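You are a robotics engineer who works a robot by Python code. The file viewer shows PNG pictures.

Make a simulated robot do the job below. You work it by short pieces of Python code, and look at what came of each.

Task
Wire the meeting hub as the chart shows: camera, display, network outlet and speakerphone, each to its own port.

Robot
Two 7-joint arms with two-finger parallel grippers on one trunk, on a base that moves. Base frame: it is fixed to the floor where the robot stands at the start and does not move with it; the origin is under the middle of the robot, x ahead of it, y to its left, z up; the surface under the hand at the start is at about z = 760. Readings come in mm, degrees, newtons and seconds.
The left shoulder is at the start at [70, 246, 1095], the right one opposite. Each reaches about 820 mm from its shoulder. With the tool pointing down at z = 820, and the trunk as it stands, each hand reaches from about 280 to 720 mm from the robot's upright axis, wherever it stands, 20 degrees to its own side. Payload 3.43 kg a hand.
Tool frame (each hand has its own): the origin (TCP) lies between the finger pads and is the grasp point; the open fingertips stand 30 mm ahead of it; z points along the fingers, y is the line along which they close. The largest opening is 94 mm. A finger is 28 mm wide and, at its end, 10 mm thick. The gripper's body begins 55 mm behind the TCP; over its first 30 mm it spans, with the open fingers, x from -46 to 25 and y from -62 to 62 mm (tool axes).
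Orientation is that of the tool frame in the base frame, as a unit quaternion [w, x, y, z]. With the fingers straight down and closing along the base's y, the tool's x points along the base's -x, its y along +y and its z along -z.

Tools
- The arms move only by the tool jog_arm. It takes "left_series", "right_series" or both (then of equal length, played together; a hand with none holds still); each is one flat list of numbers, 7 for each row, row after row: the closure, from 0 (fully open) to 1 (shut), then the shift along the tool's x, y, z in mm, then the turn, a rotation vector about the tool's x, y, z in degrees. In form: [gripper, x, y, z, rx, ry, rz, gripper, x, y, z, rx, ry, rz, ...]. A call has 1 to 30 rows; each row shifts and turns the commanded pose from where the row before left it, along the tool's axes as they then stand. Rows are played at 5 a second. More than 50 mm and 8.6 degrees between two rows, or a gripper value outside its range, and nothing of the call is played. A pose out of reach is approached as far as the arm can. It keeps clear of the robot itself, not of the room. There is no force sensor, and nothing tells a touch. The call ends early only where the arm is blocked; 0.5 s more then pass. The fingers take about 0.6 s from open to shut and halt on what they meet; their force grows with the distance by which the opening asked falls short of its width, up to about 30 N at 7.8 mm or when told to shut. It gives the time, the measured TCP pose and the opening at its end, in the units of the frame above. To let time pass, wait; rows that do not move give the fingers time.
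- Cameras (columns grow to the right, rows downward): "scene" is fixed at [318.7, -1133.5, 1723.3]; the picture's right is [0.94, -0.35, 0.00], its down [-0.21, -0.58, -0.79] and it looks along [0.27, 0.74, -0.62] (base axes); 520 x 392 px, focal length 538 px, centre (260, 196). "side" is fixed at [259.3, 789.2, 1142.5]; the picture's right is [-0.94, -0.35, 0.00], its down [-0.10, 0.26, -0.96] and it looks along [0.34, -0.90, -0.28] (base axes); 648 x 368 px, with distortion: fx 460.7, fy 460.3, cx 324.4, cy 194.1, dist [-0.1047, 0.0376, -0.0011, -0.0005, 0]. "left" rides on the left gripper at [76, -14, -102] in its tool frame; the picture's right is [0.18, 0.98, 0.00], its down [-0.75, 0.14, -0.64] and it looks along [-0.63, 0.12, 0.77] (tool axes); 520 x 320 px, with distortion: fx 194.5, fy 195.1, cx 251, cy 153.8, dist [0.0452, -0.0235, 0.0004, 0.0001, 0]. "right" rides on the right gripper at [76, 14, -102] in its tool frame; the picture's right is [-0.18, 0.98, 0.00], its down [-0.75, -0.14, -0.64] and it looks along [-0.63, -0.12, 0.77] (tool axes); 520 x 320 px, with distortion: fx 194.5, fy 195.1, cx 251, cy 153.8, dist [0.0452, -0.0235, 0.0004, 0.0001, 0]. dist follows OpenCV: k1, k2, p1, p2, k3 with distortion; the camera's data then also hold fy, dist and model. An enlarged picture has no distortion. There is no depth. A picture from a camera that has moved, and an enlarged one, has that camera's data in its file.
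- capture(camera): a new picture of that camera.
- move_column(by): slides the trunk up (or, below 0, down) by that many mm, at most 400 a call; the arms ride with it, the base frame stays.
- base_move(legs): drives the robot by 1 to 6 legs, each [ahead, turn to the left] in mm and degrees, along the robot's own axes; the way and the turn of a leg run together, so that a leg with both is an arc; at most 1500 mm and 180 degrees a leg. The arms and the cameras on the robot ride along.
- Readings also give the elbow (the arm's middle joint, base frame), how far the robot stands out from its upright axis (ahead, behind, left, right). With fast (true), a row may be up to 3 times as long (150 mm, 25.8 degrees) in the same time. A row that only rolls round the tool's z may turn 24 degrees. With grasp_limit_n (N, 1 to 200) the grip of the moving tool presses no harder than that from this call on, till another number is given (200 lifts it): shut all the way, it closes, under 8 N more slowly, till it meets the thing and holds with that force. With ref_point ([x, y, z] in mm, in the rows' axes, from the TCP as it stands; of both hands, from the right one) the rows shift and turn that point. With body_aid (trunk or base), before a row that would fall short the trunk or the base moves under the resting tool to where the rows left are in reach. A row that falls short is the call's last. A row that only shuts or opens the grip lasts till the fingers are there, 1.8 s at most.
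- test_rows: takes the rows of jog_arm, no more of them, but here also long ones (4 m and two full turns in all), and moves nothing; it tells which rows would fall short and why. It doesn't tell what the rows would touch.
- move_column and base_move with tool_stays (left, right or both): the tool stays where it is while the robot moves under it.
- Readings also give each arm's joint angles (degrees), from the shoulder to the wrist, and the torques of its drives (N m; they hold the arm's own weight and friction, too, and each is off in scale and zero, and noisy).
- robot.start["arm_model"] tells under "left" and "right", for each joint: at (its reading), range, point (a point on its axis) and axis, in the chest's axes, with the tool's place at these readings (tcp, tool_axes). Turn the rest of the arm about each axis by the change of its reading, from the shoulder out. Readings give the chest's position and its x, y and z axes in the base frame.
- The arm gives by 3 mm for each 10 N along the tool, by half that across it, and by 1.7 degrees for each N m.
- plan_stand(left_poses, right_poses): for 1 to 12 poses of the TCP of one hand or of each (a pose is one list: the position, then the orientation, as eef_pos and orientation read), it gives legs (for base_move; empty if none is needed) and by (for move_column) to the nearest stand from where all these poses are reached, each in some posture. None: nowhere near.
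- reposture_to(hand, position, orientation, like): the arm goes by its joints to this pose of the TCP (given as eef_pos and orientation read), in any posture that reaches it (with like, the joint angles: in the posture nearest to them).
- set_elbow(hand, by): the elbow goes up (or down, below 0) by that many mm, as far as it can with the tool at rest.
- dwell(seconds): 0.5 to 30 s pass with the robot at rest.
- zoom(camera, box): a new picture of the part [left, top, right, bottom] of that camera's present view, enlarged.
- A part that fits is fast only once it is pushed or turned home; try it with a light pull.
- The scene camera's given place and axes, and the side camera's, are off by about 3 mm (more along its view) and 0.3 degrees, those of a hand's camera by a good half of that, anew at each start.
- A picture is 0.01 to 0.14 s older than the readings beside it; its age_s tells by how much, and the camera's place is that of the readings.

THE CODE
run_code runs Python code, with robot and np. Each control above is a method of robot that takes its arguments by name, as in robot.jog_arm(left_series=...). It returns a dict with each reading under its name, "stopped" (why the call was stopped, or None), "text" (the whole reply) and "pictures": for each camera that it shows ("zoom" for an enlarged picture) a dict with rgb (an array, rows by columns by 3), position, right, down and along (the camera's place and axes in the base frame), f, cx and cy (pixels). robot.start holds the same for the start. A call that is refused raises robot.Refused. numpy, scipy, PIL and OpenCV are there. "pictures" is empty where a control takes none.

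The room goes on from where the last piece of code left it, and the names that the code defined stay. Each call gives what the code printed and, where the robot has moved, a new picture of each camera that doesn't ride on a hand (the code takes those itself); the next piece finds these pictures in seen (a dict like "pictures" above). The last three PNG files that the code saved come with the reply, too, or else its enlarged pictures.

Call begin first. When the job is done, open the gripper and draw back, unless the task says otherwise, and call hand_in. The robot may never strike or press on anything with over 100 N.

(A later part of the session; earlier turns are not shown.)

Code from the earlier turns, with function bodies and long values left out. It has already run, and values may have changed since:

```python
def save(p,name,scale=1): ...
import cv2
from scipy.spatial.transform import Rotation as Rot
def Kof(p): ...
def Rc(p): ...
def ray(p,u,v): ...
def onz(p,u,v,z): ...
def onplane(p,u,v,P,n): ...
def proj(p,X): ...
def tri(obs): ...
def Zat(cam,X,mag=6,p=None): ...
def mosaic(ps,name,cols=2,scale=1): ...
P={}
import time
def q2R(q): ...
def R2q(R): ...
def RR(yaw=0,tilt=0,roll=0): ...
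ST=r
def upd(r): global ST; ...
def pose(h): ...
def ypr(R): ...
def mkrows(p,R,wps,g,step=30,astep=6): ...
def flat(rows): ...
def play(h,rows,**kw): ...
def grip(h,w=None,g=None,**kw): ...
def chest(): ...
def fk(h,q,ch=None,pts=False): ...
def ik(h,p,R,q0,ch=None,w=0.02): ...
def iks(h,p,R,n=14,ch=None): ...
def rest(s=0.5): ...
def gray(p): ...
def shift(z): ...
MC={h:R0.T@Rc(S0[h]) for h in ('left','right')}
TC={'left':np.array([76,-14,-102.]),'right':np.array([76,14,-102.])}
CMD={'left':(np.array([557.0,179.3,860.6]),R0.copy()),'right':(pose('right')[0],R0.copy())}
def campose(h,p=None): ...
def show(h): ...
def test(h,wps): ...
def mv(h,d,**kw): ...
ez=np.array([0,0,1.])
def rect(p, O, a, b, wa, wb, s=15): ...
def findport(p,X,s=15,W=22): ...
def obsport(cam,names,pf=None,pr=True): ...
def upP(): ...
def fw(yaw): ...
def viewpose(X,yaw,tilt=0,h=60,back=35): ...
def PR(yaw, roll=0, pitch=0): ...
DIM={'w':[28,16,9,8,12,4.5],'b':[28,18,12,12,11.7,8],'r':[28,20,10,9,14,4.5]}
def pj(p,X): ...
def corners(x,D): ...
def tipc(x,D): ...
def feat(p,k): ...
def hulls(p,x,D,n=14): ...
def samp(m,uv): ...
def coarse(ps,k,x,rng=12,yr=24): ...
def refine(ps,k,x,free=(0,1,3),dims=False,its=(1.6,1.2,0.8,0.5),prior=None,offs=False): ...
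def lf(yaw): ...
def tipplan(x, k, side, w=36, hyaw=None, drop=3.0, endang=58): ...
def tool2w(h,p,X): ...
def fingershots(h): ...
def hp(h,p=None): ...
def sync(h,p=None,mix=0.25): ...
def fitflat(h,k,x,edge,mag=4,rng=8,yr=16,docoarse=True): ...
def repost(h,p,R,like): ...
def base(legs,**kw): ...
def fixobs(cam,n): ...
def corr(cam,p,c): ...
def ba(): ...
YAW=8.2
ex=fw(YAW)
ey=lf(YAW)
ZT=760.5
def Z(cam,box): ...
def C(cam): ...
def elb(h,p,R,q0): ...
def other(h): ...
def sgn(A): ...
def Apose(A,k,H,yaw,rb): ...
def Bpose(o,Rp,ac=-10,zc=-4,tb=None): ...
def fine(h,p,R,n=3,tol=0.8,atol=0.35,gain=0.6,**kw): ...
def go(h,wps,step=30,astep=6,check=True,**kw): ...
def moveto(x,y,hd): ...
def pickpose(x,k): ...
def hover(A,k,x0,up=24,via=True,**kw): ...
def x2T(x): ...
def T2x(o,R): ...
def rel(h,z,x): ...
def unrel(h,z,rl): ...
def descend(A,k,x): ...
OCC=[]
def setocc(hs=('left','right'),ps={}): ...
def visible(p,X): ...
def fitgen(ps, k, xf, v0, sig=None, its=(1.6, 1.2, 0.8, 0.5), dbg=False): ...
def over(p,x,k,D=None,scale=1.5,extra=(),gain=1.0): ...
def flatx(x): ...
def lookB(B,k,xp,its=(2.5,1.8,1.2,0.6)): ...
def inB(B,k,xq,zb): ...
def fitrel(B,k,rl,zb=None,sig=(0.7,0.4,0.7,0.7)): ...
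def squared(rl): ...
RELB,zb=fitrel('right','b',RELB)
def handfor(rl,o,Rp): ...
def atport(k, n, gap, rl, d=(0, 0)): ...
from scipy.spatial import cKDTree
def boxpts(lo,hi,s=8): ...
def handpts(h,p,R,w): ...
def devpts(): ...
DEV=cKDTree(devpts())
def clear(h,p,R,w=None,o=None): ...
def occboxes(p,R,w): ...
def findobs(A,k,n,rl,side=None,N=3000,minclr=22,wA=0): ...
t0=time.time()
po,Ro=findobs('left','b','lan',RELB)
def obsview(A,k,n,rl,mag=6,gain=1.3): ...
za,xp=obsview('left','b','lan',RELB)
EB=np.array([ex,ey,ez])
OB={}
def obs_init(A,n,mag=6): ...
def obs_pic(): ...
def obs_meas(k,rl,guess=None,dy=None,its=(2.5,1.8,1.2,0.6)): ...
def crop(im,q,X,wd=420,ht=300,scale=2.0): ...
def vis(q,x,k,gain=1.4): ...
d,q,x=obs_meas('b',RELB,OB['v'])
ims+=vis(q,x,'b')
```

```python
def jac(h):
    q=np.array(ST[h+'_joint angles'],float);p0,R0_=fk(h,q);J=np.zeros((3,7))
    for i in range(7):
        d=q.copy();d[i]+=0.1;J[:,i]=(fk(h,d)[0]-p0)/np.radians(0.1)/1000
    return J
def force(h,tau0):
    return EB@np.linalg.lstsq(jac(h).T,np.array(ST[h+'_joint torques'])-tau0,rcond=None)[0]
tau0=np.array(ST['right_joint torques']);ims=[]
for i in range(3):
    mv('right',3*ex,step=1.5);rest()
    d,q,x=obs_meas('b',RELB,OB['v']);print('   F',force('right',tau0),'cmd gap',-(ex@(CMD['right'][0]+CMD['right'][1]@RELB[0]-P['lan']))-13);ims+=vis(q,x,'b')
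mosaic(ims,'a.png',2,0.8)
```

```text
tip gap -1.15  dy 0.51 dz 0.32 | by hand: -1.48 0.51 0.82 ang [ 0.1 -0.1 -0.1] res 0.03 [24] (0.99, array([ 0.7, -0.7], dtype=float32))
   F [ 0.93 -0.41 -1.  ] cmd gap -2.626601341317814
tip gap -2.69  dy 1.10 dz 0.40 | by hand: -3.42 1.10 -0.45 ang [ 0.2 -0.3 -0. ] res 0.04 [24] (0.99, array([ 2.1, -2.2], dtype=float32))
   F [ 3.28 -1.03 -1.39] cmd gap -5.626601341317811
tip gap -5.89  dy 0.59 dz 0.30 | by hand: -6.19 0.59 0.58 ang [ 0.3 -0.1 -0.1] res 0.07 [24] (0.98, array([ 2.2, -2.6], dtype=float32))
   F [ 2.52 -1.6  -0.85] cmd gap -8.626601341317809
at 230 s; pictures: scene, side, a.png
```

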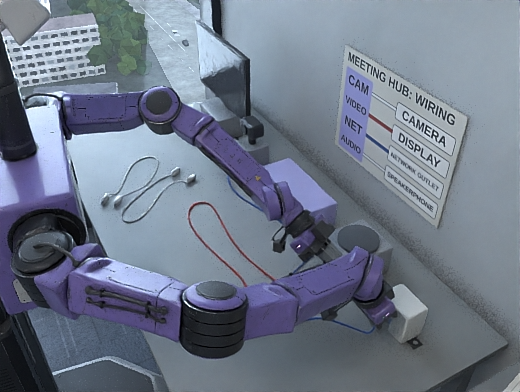

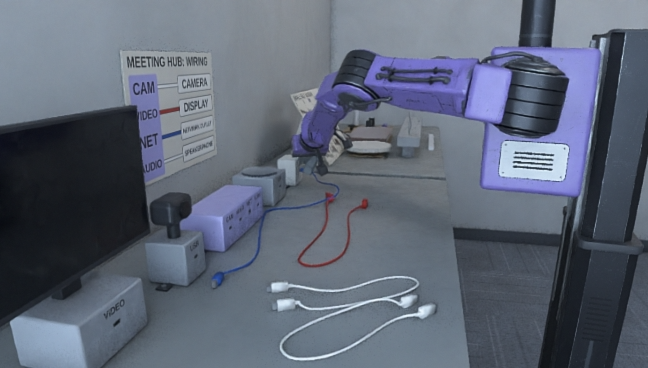

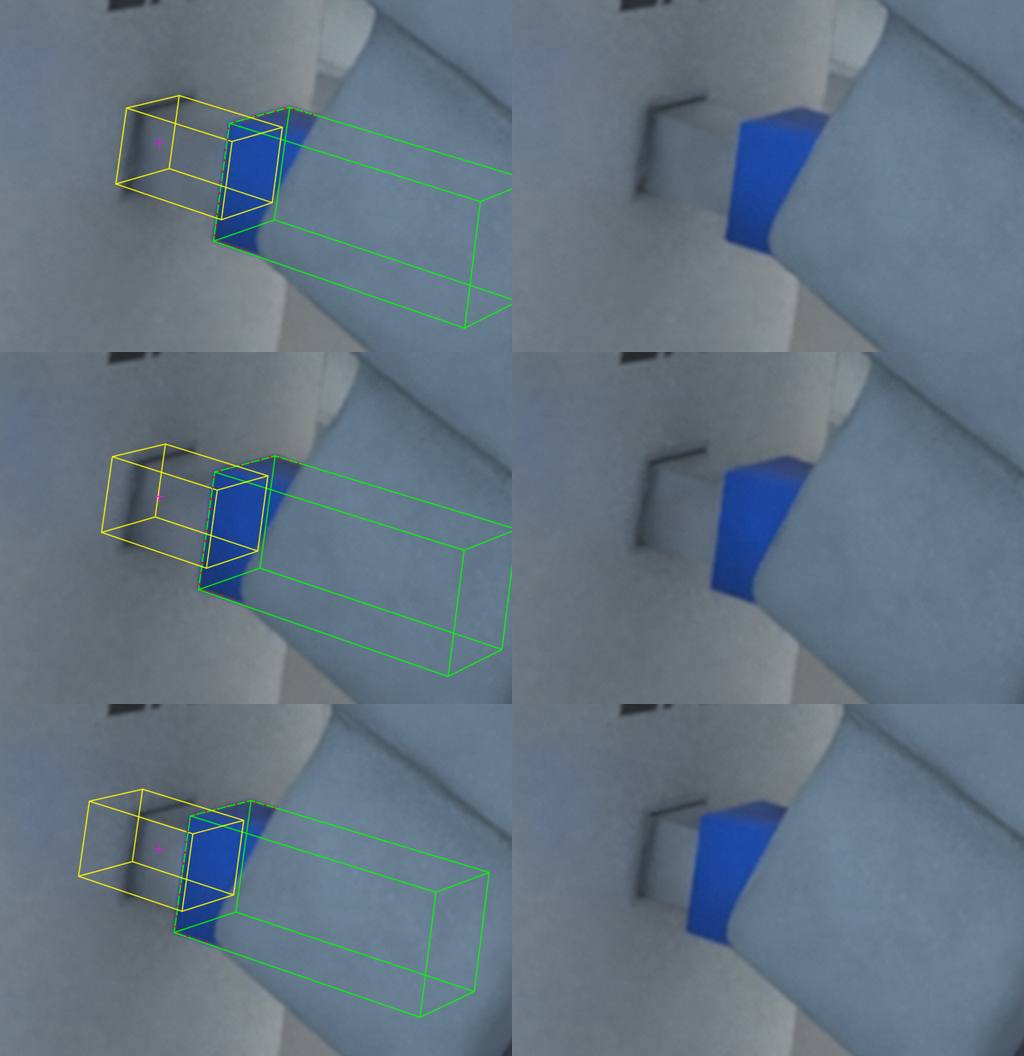

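```python
def cmdgap(B,k,rl,n): return -(ex@(CMD[B][0]+CMD[B][1]@rl[0]-P[n]))-DIM[k][3]
ims=[]
for st in (3,2.5,2,2):
    mv('right',st*ex,step=1.5);rest()
    d,q,x=obs_meas('b',RELB,OB['v'],dy=0);print('   F',force('right',tau0),'cmd gap',cmdgap('right','b',RELB,'lan'));ims+=vis(q,x,'b')
mosaic(ims,'a.png',2,0.8)
```

```text
tip gap -7.53  dy -0.00 dz 0.33 | by hand: -8.90 2.16 0.30 ang [ 0.4 -0.2 -0.5] res 0.02 [21] (0.98, array([ 1.9, -3.3], dtype=float32))
   F [10.22 -2.97 -1.34] cmd gap -11.626601341317807
tip gap -9.00  dy -0.00 dz 0.38 | by hand: -8.85 0.30 0.17 ang [ 0.4  0.  -0.5] res 0.04 [22] (0.98, array([ 2.8, -4.7], dtype=float32))
   F [14.46 -3.54 -0.67] cmd gap -14.126601341317768
tip gap -12.80  dy 0.00 dz 0.21 | by hand: -13.12 2.54 0.29 ang [ 0.2  0.1 -0.2] res 0.05 [20] (0.97, array([ 2.1, -3.5], dtype=float32))
   F [ 9.92 -2.69 -2.05] cmd gap -16.126601341317915
tip gap -12.86  dy -0.00 dz 0.29 | by hand: -12.71 1.74 0.05 ang [ 0.2  0.1 -0.4] res 0.05 [20] (0.97, array([ 4. , -3.6], dtype=float32))
   F [13.58 -2.85 -0.56] cmd gap -18.12660134131784
at 235 s; pictures: scene, side, a.png
```

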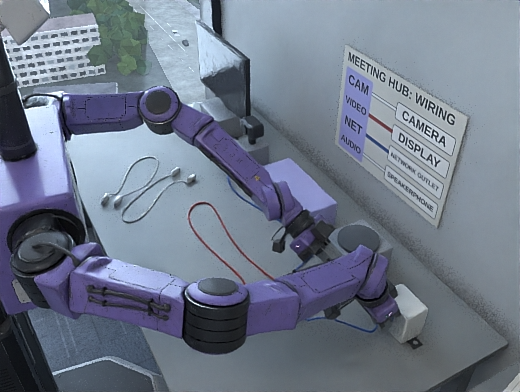

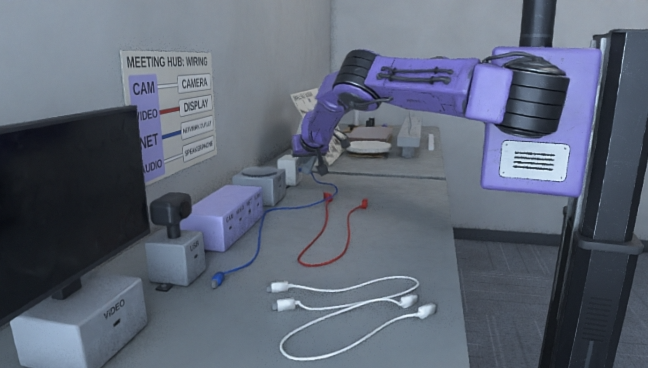

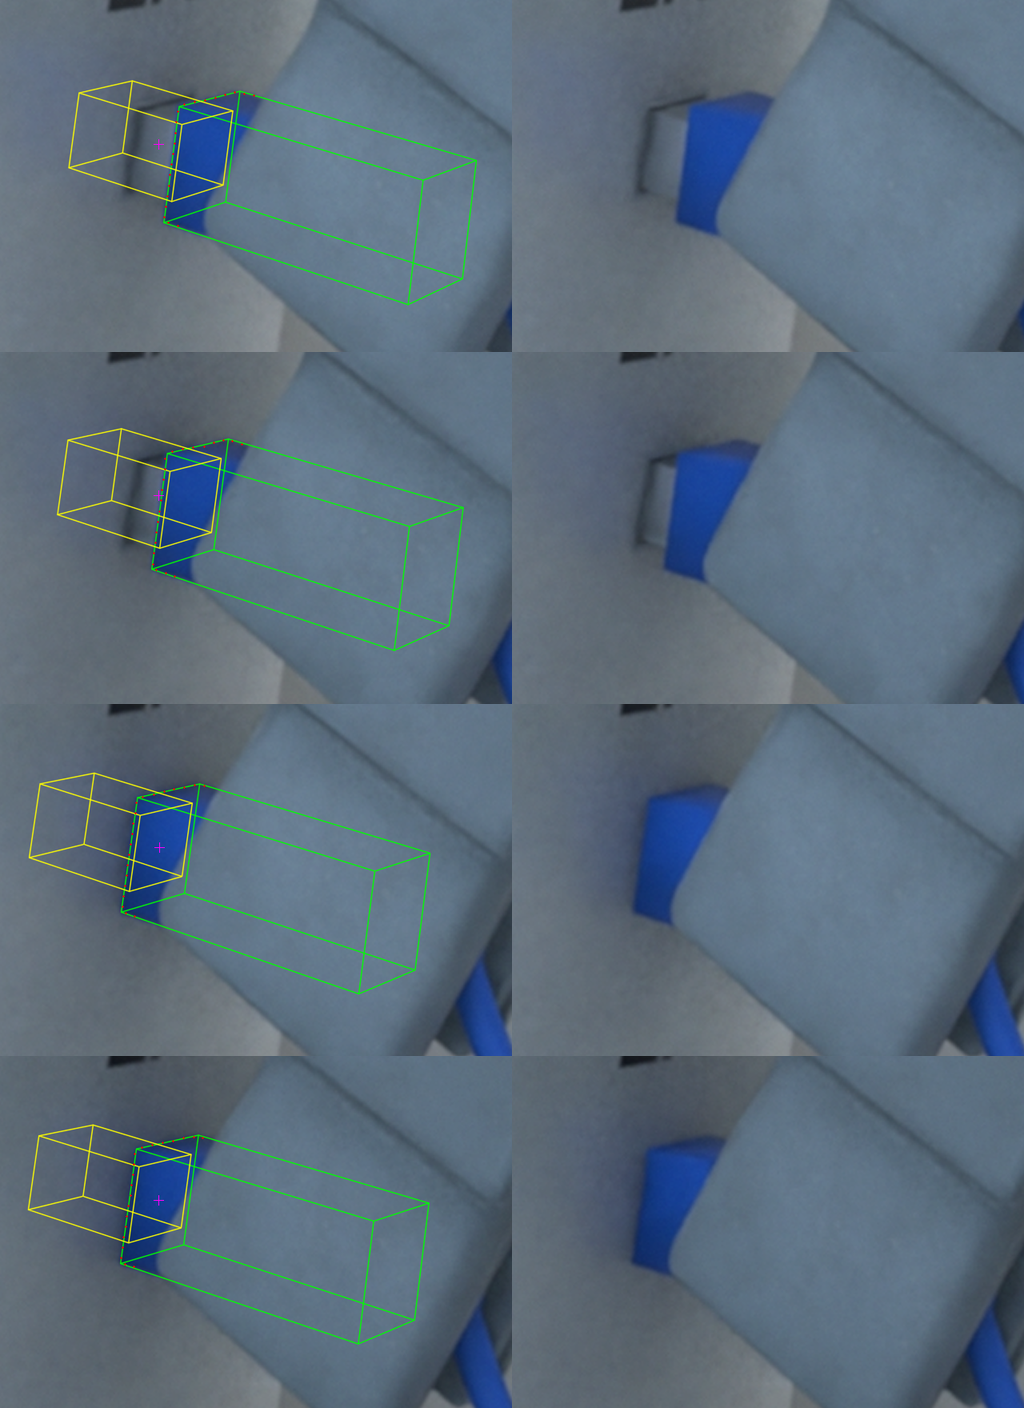

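```python
ims=[]
for st in (-4,-2,-1,1.5):
    mv('right',st*ex,step=1.5);rest()
    d,q,x=obs_meas('b',RELB,OB['v'],dy=0);print('   F',force('right',tau0),'cmd gap',cmdgap('right','b',RELB,'lan'))
def release(B,k):
    grip(B,DIM[k][1]+12);rest()
    p,R=CMD[B];go(B,[(p-45*R[:,2],R)],step=10);rest()
def seated(k,n):
    q=obs_pic();OCC.clear();x0=np.r_[P[n],YAW,0,0]
    xf=lambda v,_:x0+np.r_[v[0]*ex+v[1]*ez,0,0,v[2]]
    v,e,nn=fitgen([q],k,xf,np.zeros(3),sig=[3,3,3],its=(2,1.2,.6));print('seat: dx %.2f dz %.2f pitch %.1f'%tuple(v),round(e,2),nn)
    return vis(q,xf(v,0),k)
release('right','b')
mosaic(seated('b','lan'),'a.png',2)
```

```text
tip gap -12.83  dy 0.00 dz 0.24 | by hand: -14.76 1.83 -0.36 ang [0.1 0.1 0.2] res 0.04 [20] (0.96, array([-2.9, -3.4], dtype=float32))
   F [ 3.51 -1.52 -1.06] cmd gap -14.126601341317993
tip gap -12.84  dy 0.00 dz 0.16 | by hand: -12.06 1.64 0.47 ang [0.  0.  0.1] res 0.01 [20] (0.96, array([-5.8, -1.4], dtype=float32))
   F [-3.25 -1.32  0.31] cmd gap -12.126601341317844
tip gap -12.83  dy 0.00 dz 0.18 | by hand: -13.02 1.37 -0.69 ang [0.2 0.2 0.3] res 0.06 [21] (0.96, array([-6.6, -1.2], dtype=float32))
   F [-5.98 -2.97  1.05] cmd gap -11.126601341317995
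tip gap -12.86  dy -0.00 dz 0.20 | by hand: -13.22 1.59 -0.62 ang [0.1 0.1 0.1] res 0.01 [20] (0.97, array([-5.6, -0.7], dtype=float32))
   F [-2.59 -1.97  0.99] cmd gap -12.626601341317881
seat: dx -0.08 dz 0.09 pitch -0.4 0.12 [75]
at 243 s; pictures: scene, side, a.png
```

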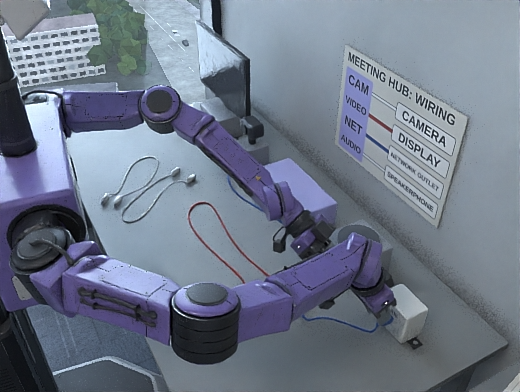

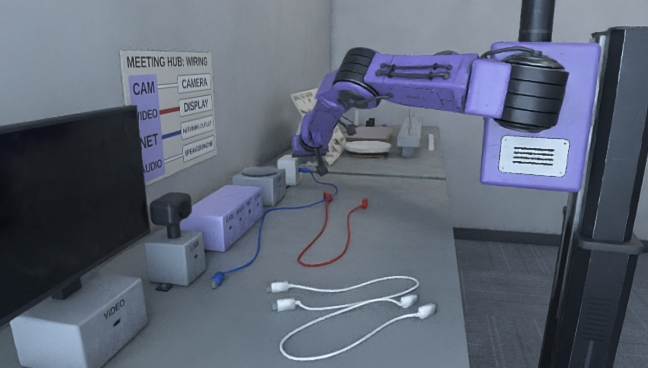

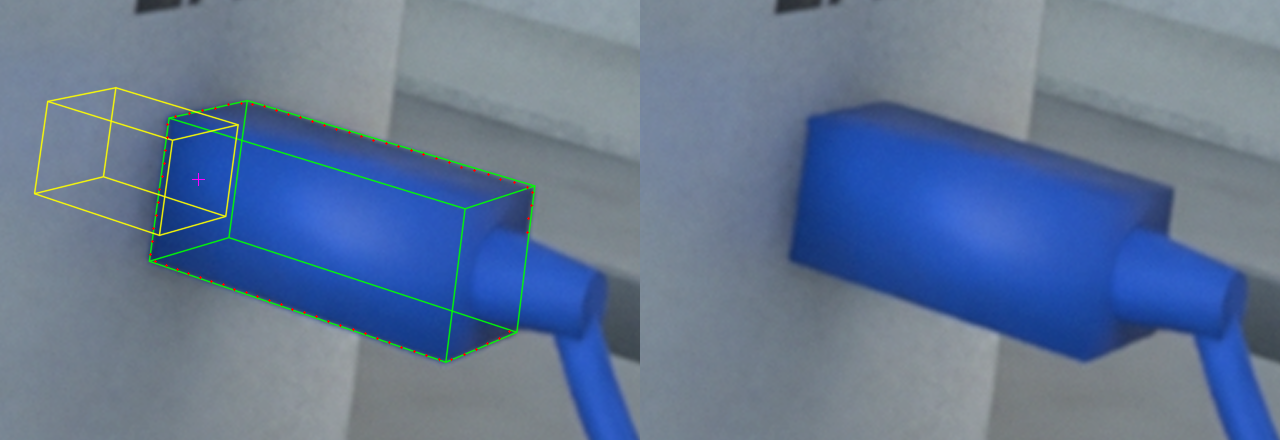

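```python
p,R=CMD['left'];go('left',[(p-80*R[:,2],R),(np.array([620,-150,950.]),RR(0,20))])
p,R=CMD['right'];go('right',[(p-60*ex+50*ez,R),(np.array([620,-450,970.]),RR(0,10))])
grip('left',g=0)
go('left',[(np.array([640,90,880.]),RR(30,0))]);rest();sync('left')
def topview(p,c,wx=100,wy=130,s=4,z=None):
    c=np.array([c[0],c[1],ZT+3 if z is None else z]);im=rect(p,c,np.array([0,-1.,0]),np.array([1.,0,0]),wy,wx,s).copy()
    for X in np.arange(np.ceil((c[0]-wx)/50)*50,c[0]+wx,50):
        v=int((c[0]+wx-X)*s);cv2.line(im,(0,v),(im.shape[1],v),(255,255,0),1);cv2.putText(im,'x%d'%X,(2,v-2),0,.45,(255,255,0))
    for Y in np.arange(np.ceil((c[1]-wy)/50)*50,c[1]+wy,50):
        u=int((c[1]+wy-Y)*s);cv2.line(im,(u,0),(u,im.shape[0]),(255,255,0),1);cv2.putText(im,'y%d'%Y,(u+2,12),0,.45,(255,255,0))
    return im
z=Zat('left',[690,110,765],1.8)
mosaic([topview(z,[680,90]),Zat('side',[700,120,800],3)],'a.png',2)
```

```text
at 253 s; pictures: scene, side
```

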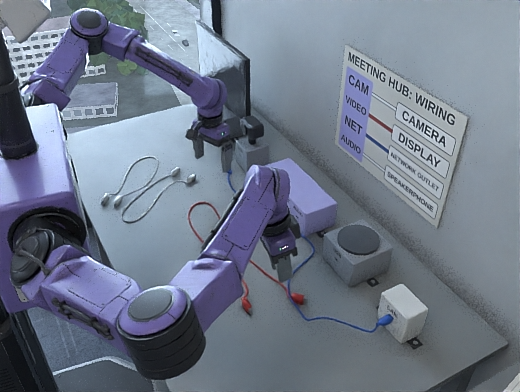

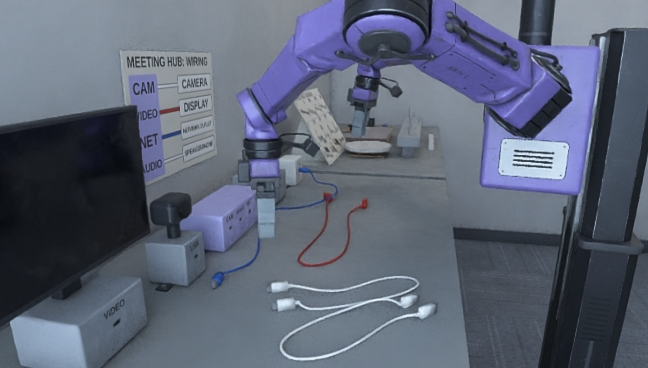

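View /workdir/runs/start0/a.png

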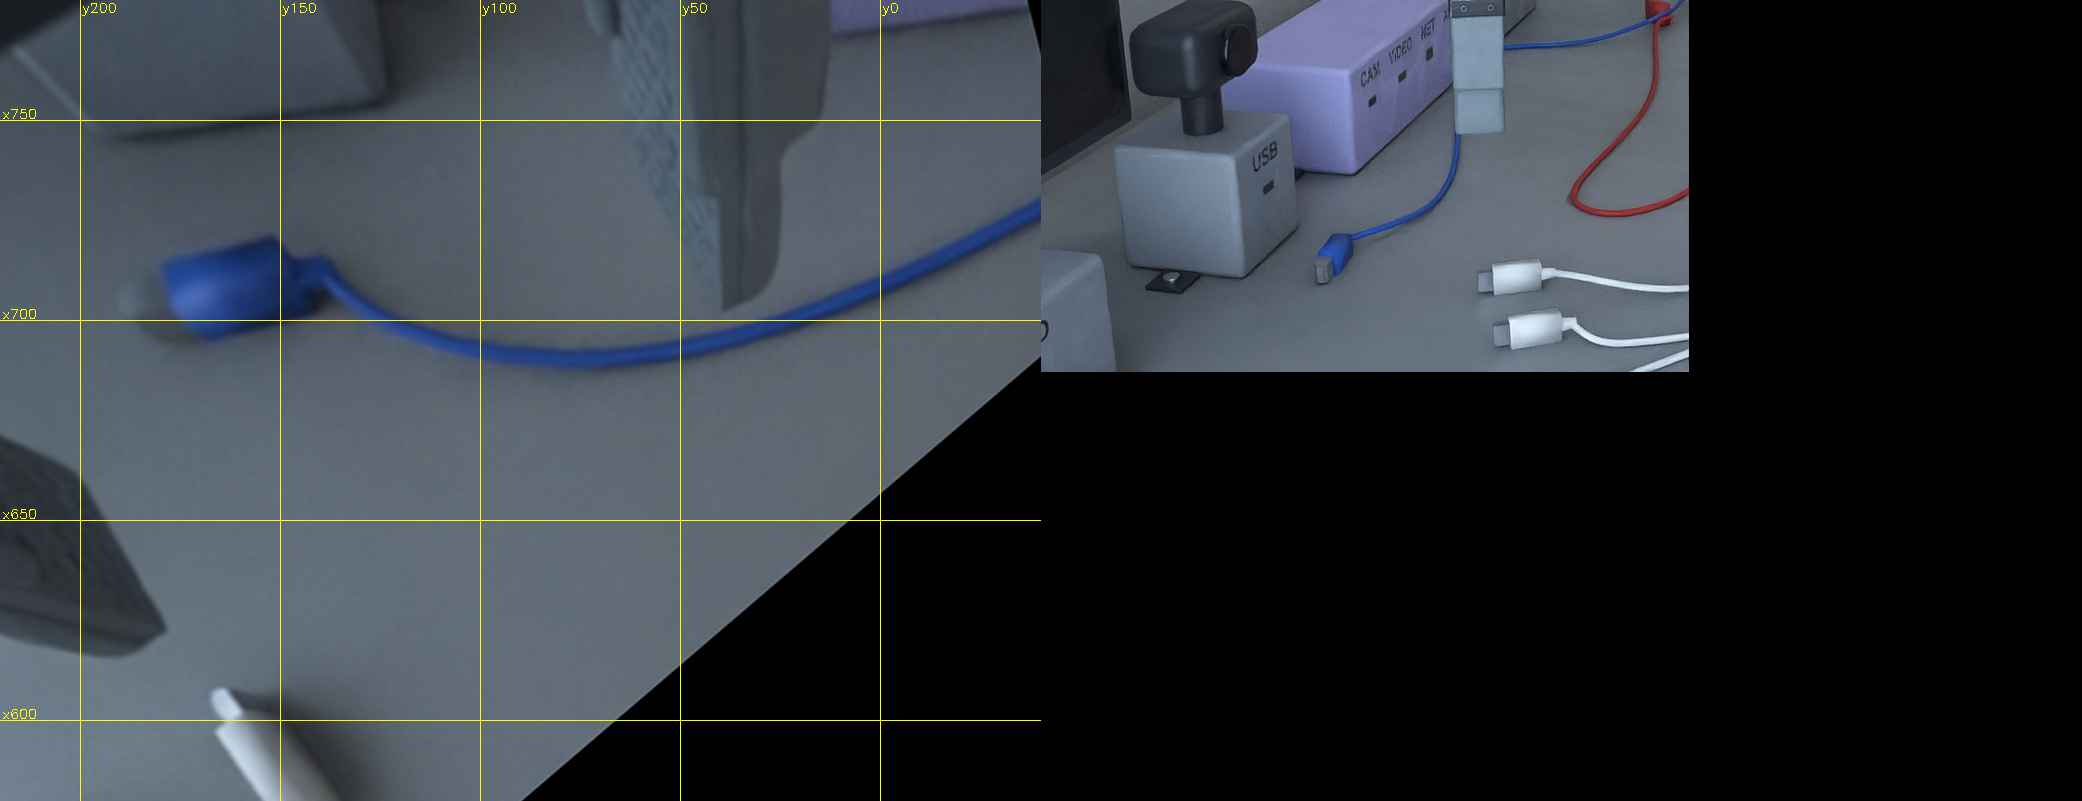

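```python
pc=np.array([689.5,76,ZT+31.2]);Rg=RR(90,0)
grip('left',22)
print(clear('left',pc,Rg))
go('left',[(pc+np.array([-20,0,70]),Rg)]);fine('left',pc+15*ez,Rg);z=Zat('left',pc-30*ez,3)
go('left',[(pc+1.0*ez,Rg)],step=5);rest();show('left')
z2=Zat('left',pc-30*ez,3)
print(grip('left',1.5))
mosaic([z,z2,Zat('left',pc-30*ez,3),Zat('side',pc,4)],'a.png',2)
```

```text
{'dev': 19, 'hand': 376, 'table': 1}
left cmd [689.5  76.  792.7] [90. -0.  0.] | read [690.2  78.6 790.2] cam [690.44  78.29 790.85] [89.97 -0.01 -0.17] w 22.0 q [116.  35.  32.  90. -46. -59. 139.]
3.1
at 264 s; pictures: scene, side, a.png
```

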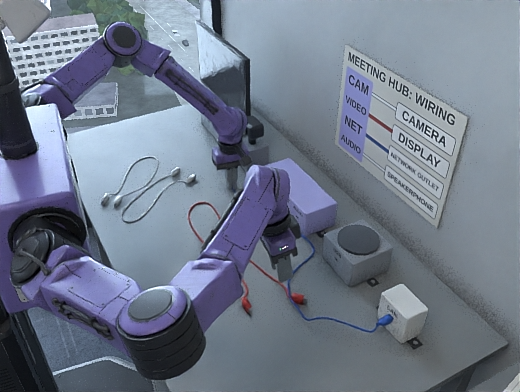

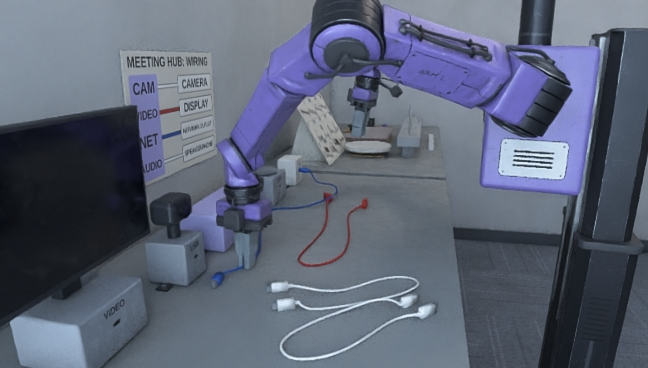

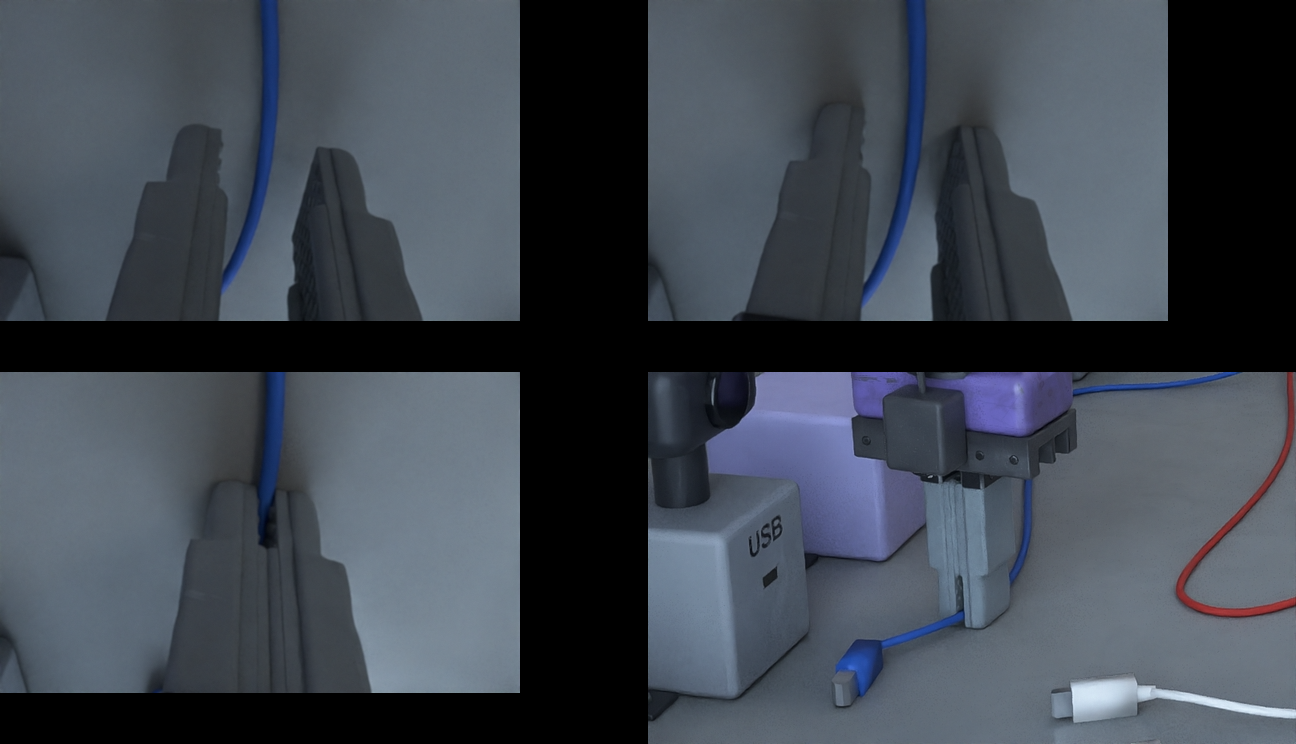

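```python
go('left',[(pc+6*ez,Rg),(np.array([655,-25,pc[2]+6]),RR(80,0)),(np.array([655,-25,pc[2]+3]),RR(80,0))],step=12)
grip('left',32);mv('left',[0,0,50]);go('left',[(np.array([665,60,850.]),RR(90,0))]);rest();sync('left')
z=Zat('left',[675,50,767],2.2)
mosaic([topview(z,[675,40],70,100,z=768),Zat('side',[680,40,780],3)],'a.png',2)
```

```text
at 270 s; pictures: scene, side, a.png
```

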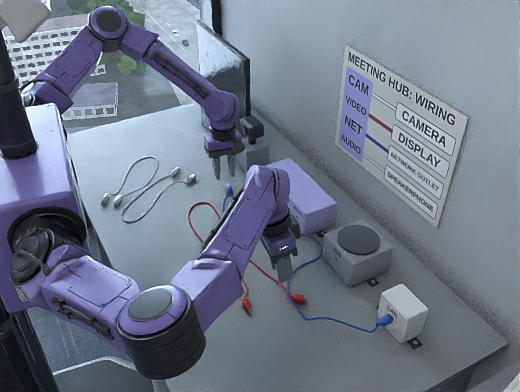

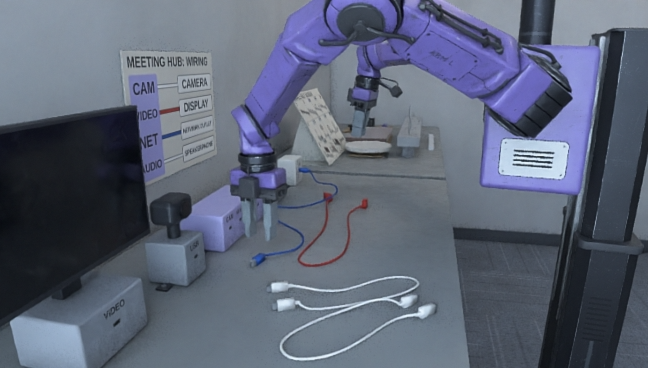

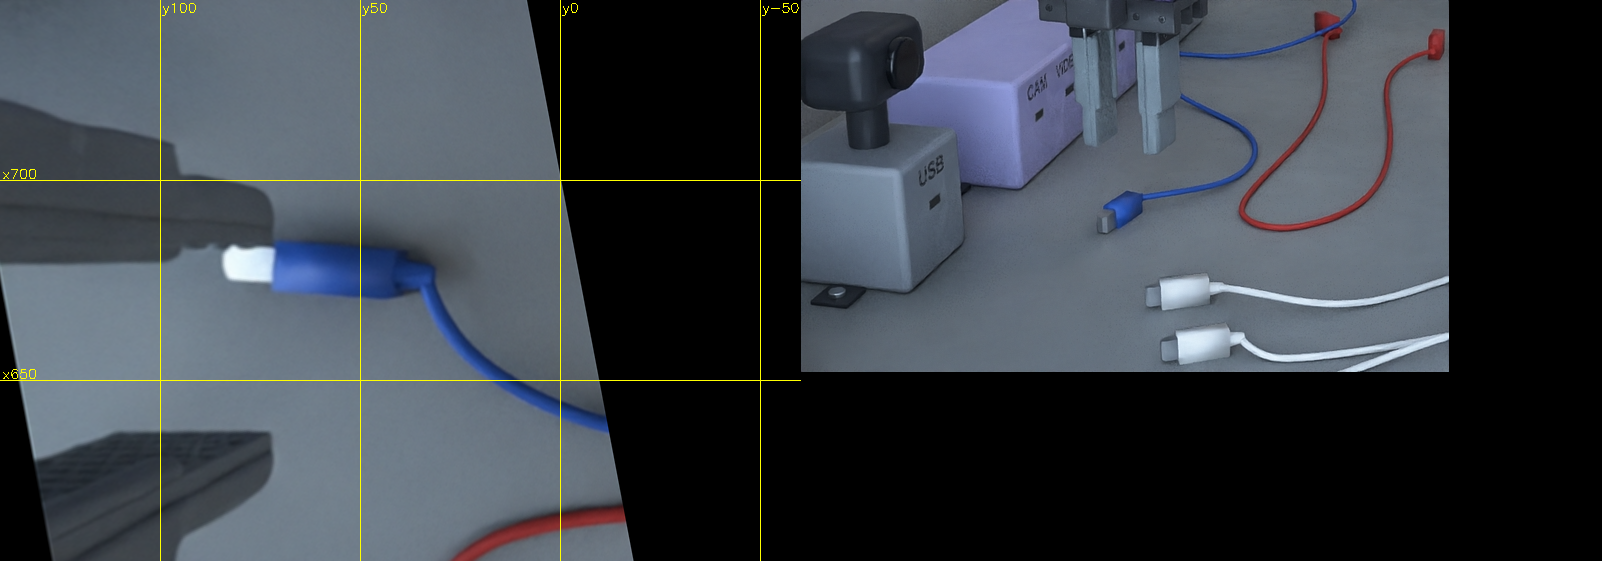

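```python
def pick(A,k,x0,via=True,**kw):
    x,z=hover(A,k,x0,via=via,**kw);ims=[over(z,x,k)]
    print(clear(A,*pickpose(x,k)))
    x,z=descend(A,k,x);ims.append(over(z,x,k))
    rl=rel(A,z,x)
    assert abs(rl[0][1])<3 and 4.5<rl[0][0]<10, rl[0]
    w=grip(A,DIM[k][2]-5);print('width',w);assert w>DIM[k][2]-2.5
    rl[0][1]=0;mv(A,[0,0,40],step=10);rest()
    return rl,ims
def checkA(A,k,rl):
    xp=unrel(A,None,rl);za=Zat(A,xp[:3]-10*PR(*xp[3:])[:,0],4);xp=unrel(A,za,rl)
    return flatx(xp),over(za,xp,k,gain=1.2)
def approachB(B,k,xp):
    grip(B,DIM[k][1]+18)
    pB,RB=Bpose(*x2T(xp))
    go(B,[(pB-80*RB[:,2],RB)]);fine(B,pB-28*RB[:,2],RB)
    xq,zb=lookB(B,k,xp);return xq,zb
RELA,ims=pick('left','b',[678,70,767.5,86,90,0])
H=np.array([675,-190,885.])
pA,RA=Apose('left','b',H,0,15)
go('left',[(np.array([665,30,890.]),RR(70,0)),(np.array([665,-80,905.]),RR(15,0,-15)),(pA,RA)],step=25)
fine('left',pA,RA,n=1)
xp,im=checkA('left','b',RELA);ims.append(im)
xq,zb=approachB('right','b',xp);ims.append(over(zb,xq,'b',gain=1.3))
mosaic(ims,'a.png',2)
```

```text
plug [678.48  70.48 767.5   85.61  90.     0.  ] res 0.051
{'dev': 26, 'hand': 376, 'table': 2}
plug [679.17  67.54 767.5   85.52  90.     0.  ] 0.06192900276164455 hand [680.05  74.45 799.15] [85.54 -0.39 -0.14]
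plug [677.86  67.47 767.5   85.97  90.     0.  ] 0.1206013585419197 hand [677.58  74.18 791.75] rel [ 6.73 -0.73 24.23]
width 11.3
seen by right offset [-0.95 -0.79 -0.44] res 0.127 [53]
at 292 s; pictures: scene, side, a.png
```

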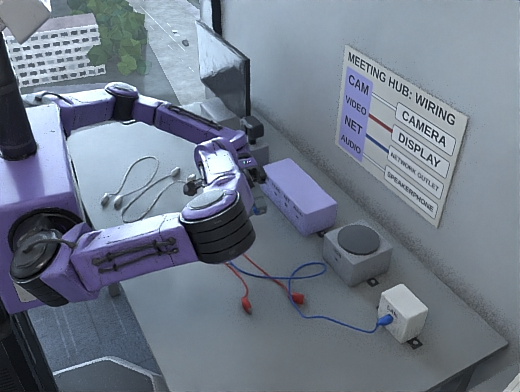

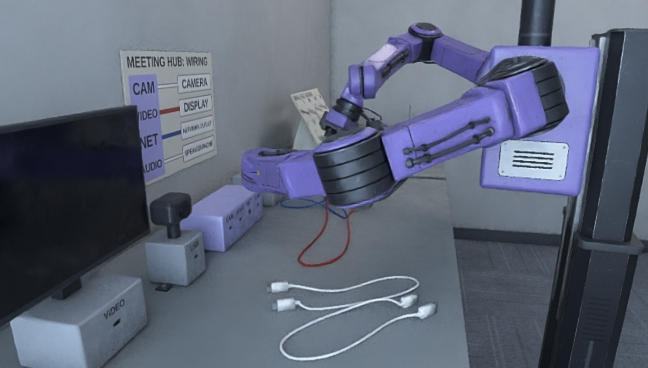

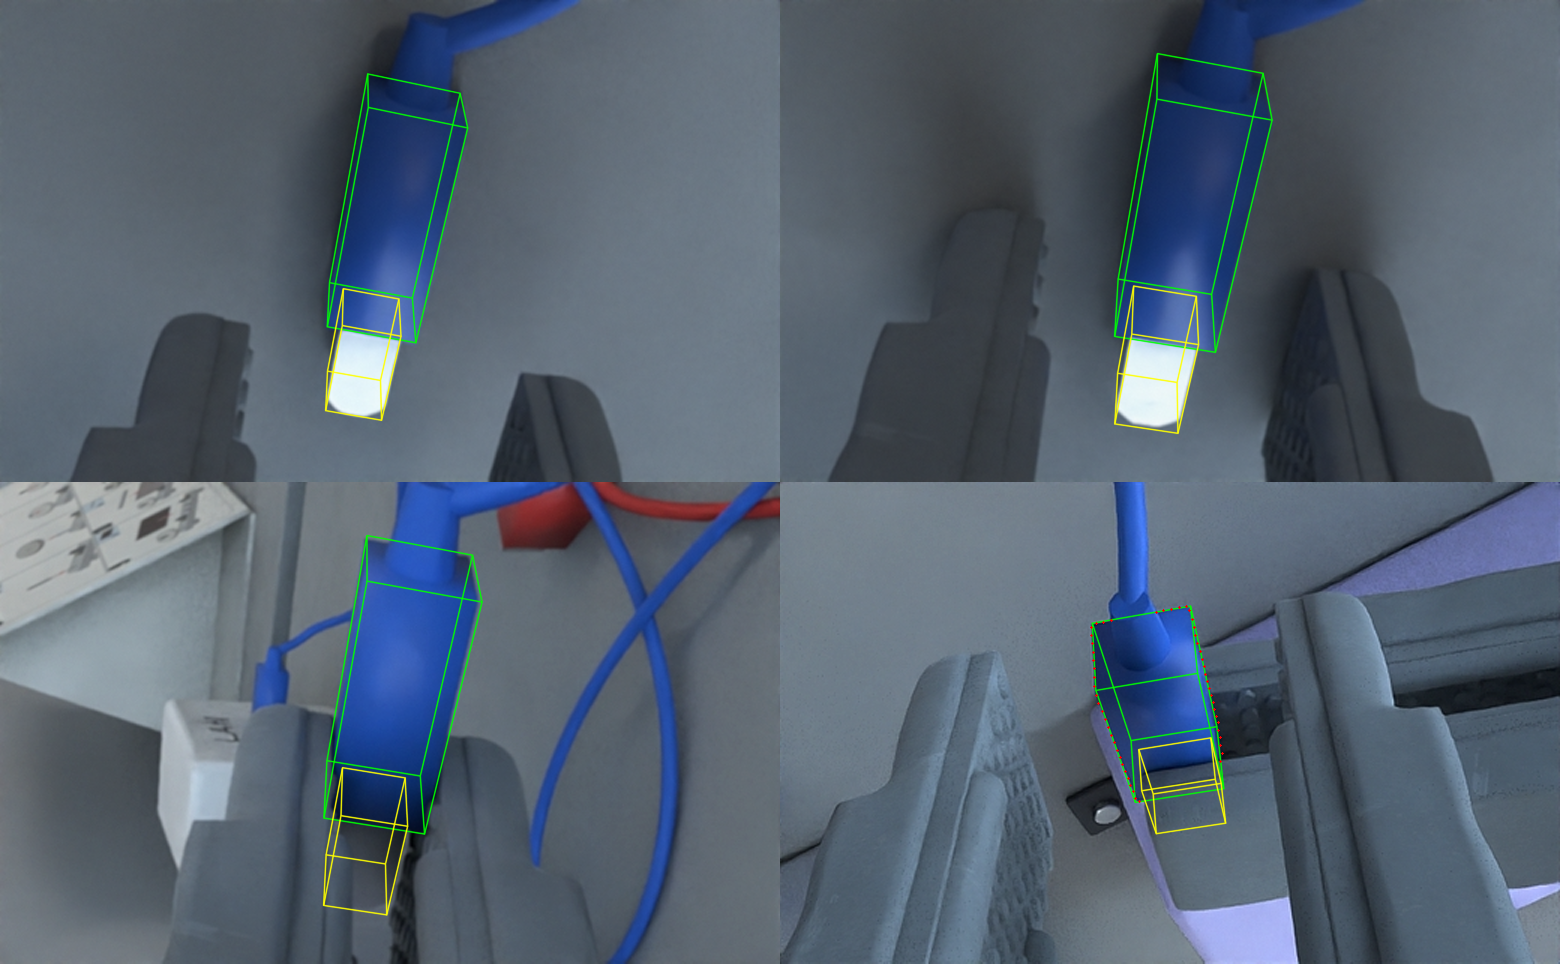

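```python
def sqA(rl):
    a=rl[1][:,0].copy();a[1]=0;a/=np.linalg.norm(a);z=np.array([0,np.sign(rl[1][1,2]),0])
    return (rl[0],np.array([a,np.cross(z,a),z]).T)
def handover(A,k,xq,zb):
    B=other(A)
    xq,zb=inB(B,k,xq,zb);ims=[over(zb,xq,k,gain=1.3)]
    o,R=hp(B,zb);c=PR(*xq[3:]).T@(o+R@[-14,0,30]-xq[:3])
    assert -13<c[0]<-7.8 and abs(c[1])<2.5,c
    rl=rel(B,zb,xq)
    grip(B,DIM[k][1]+2);w=grip(B,g=1.0);print('width',w);assert abs(w-DIM[k][1]+1.2)<1.2
    rest();grip(A,40);rest()
    pA,RA=CMD[A];go(A,[(pA-45*RA[:,2]+8*ex,RA)],step=12);rest()
    rl,zb=fitrel(B,k,squared(rl));print(rl[0],ST[B+'_width']);ims.append(over(zb,unrel(B,zb,rl),k,gain=1.5))
    return rl,ims
RELA=sqA(RELA);xp,im=checkA('left','b',RELA);xq,zb=lookB('right','b',xp)
RELB,ims=handover('left','b',xq,zb)
po,Ro=findobs('left','b','NET',RELB)
mosaic([im]+ims,'a.png',2)
```

```text
seen by right offset [-0.94 -0.82 -0.3 ] res 0.128 [53]
seen by right offset [ 0.08 -0.63 -0.95] res 0.108 [53]
seen by right offset [ 0.81 -0.31  0.01] res 0.076 [53]
corner in plug frame [-9.75 -0.48 -3.98] angles [ 0.   21.87  0.09]
width 13.2
rel change [-0.14  0.   -0.02  0.12] res 0.032 [7]
[-24.67   0.    29.92] 13.2
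observer [686.71 -23.3  832.92] [-86.32  37.25   0.  ] az,el,d [ 67.  15. 246.] [ 96.  52.  64.  93. -35. -57. -53.]
at 300 s; pictures: scene, side, a.png
```

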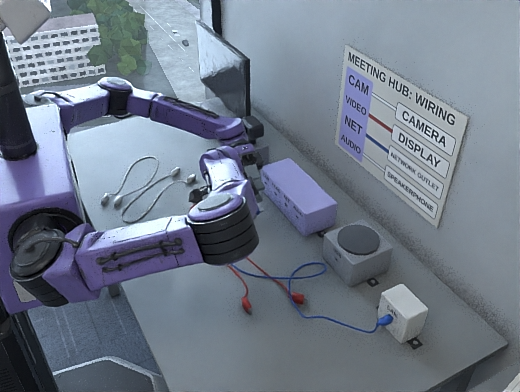

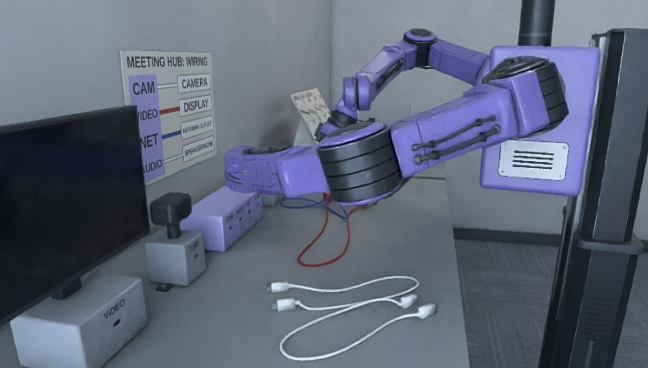

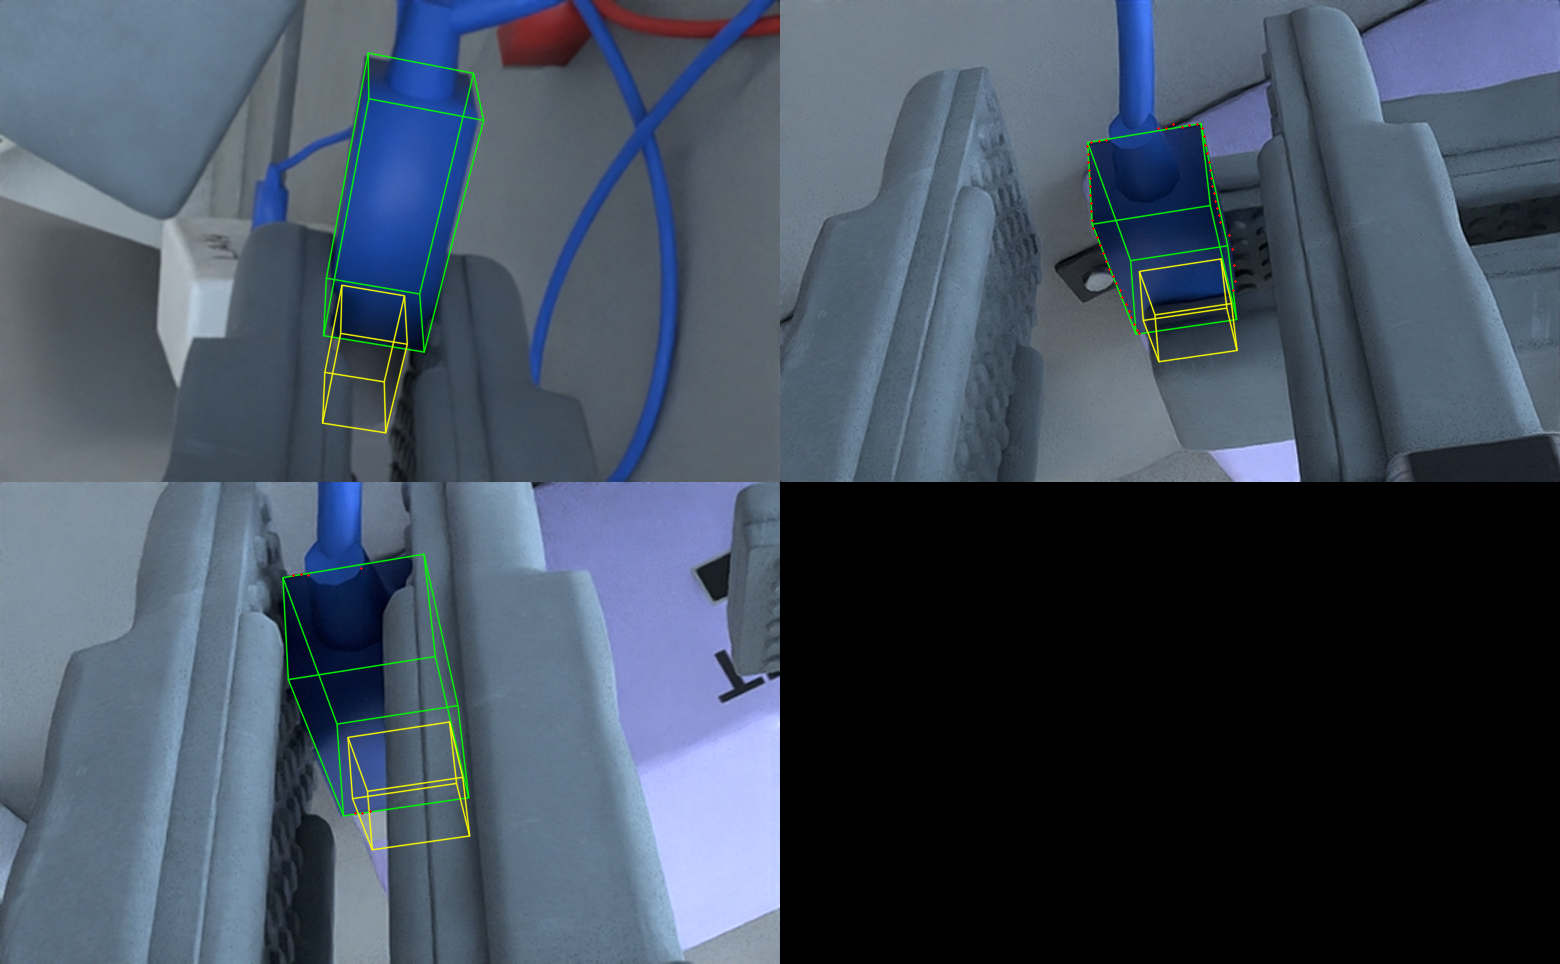

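```python
def pathclear(h,wps,skip=0):
    p,R=CMD[h];oh=other(h);TY=cKDTree(handpts(oh,*CMD[oh],ST[oh+'_width']));m=np.array([999.]*3);i=0
    for p1,R1 in wps:
        p1=np.array(p1,float);rv=Rot.from_matrix(R.T@R1).as_rotvec();n=int(max(1,np.linalg.norm(p1-p)/15,np.degrees(np.linalg.norm(rv))/6))
        for t in np.arange(1,n+1)/n:
            i+=1
            if i<=skip: continue
            X=handpts(h,p+t*(p1-p),R@Rot.from_rotvec(rv*t).as_matrix(),ST[h+'_width'])
            m=np.minimum(m,[DEV.query(X)[0].min(),TY.query(X)[0].min(),X[:,2].min()-ZT])
        p,R=p1,R1
    return m
def gs(h,wps,lim=(12,12,15),skip=0,**kw):
    m=pathclear(h,wps,skip)
    if (m<np.array(lim)).any(): raise Exception('clearance dev,hand,table %s'%m)
    return go(h,wps,**kw)
grip('left',g=0.97)
pA,RA=CMD['left']
gs('left',[(pA-60*RA[:,2]-25*ex,RA),(np.array([660,-15,900.]),RR(-45,15,-35)),(po+30*ez,Ro),(po,Ro)],step=25);rest();sync('left')
p,R=atport('b','NET',8,RELB)
gs('right',[(p-40*ex+35*ez,R),(p-15*ex,R)],step=20);fine('right',p,R,step=8)
obs_init('left','NET')
d,q,x=obs_meas('b',RELB);ims=vis(q,x,'b')
mosaic(ims+[Zat('right',P['NET'],3),Zat('scene',P['NET'],4)],'a.png',2)
```

```text
port seen off by [-0.    0.03  1.46] size 13.4 x 9.1
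tip gap 9.56  dy 0.49 dz -0.37 | by hand: 8.81 0.49 -0.58 ang [-0. -0.  0.] res 0.05 [33] (1.0, array([0., 0.], dtype=float32))
at 313 s; pictures: scene, side, a.png
```

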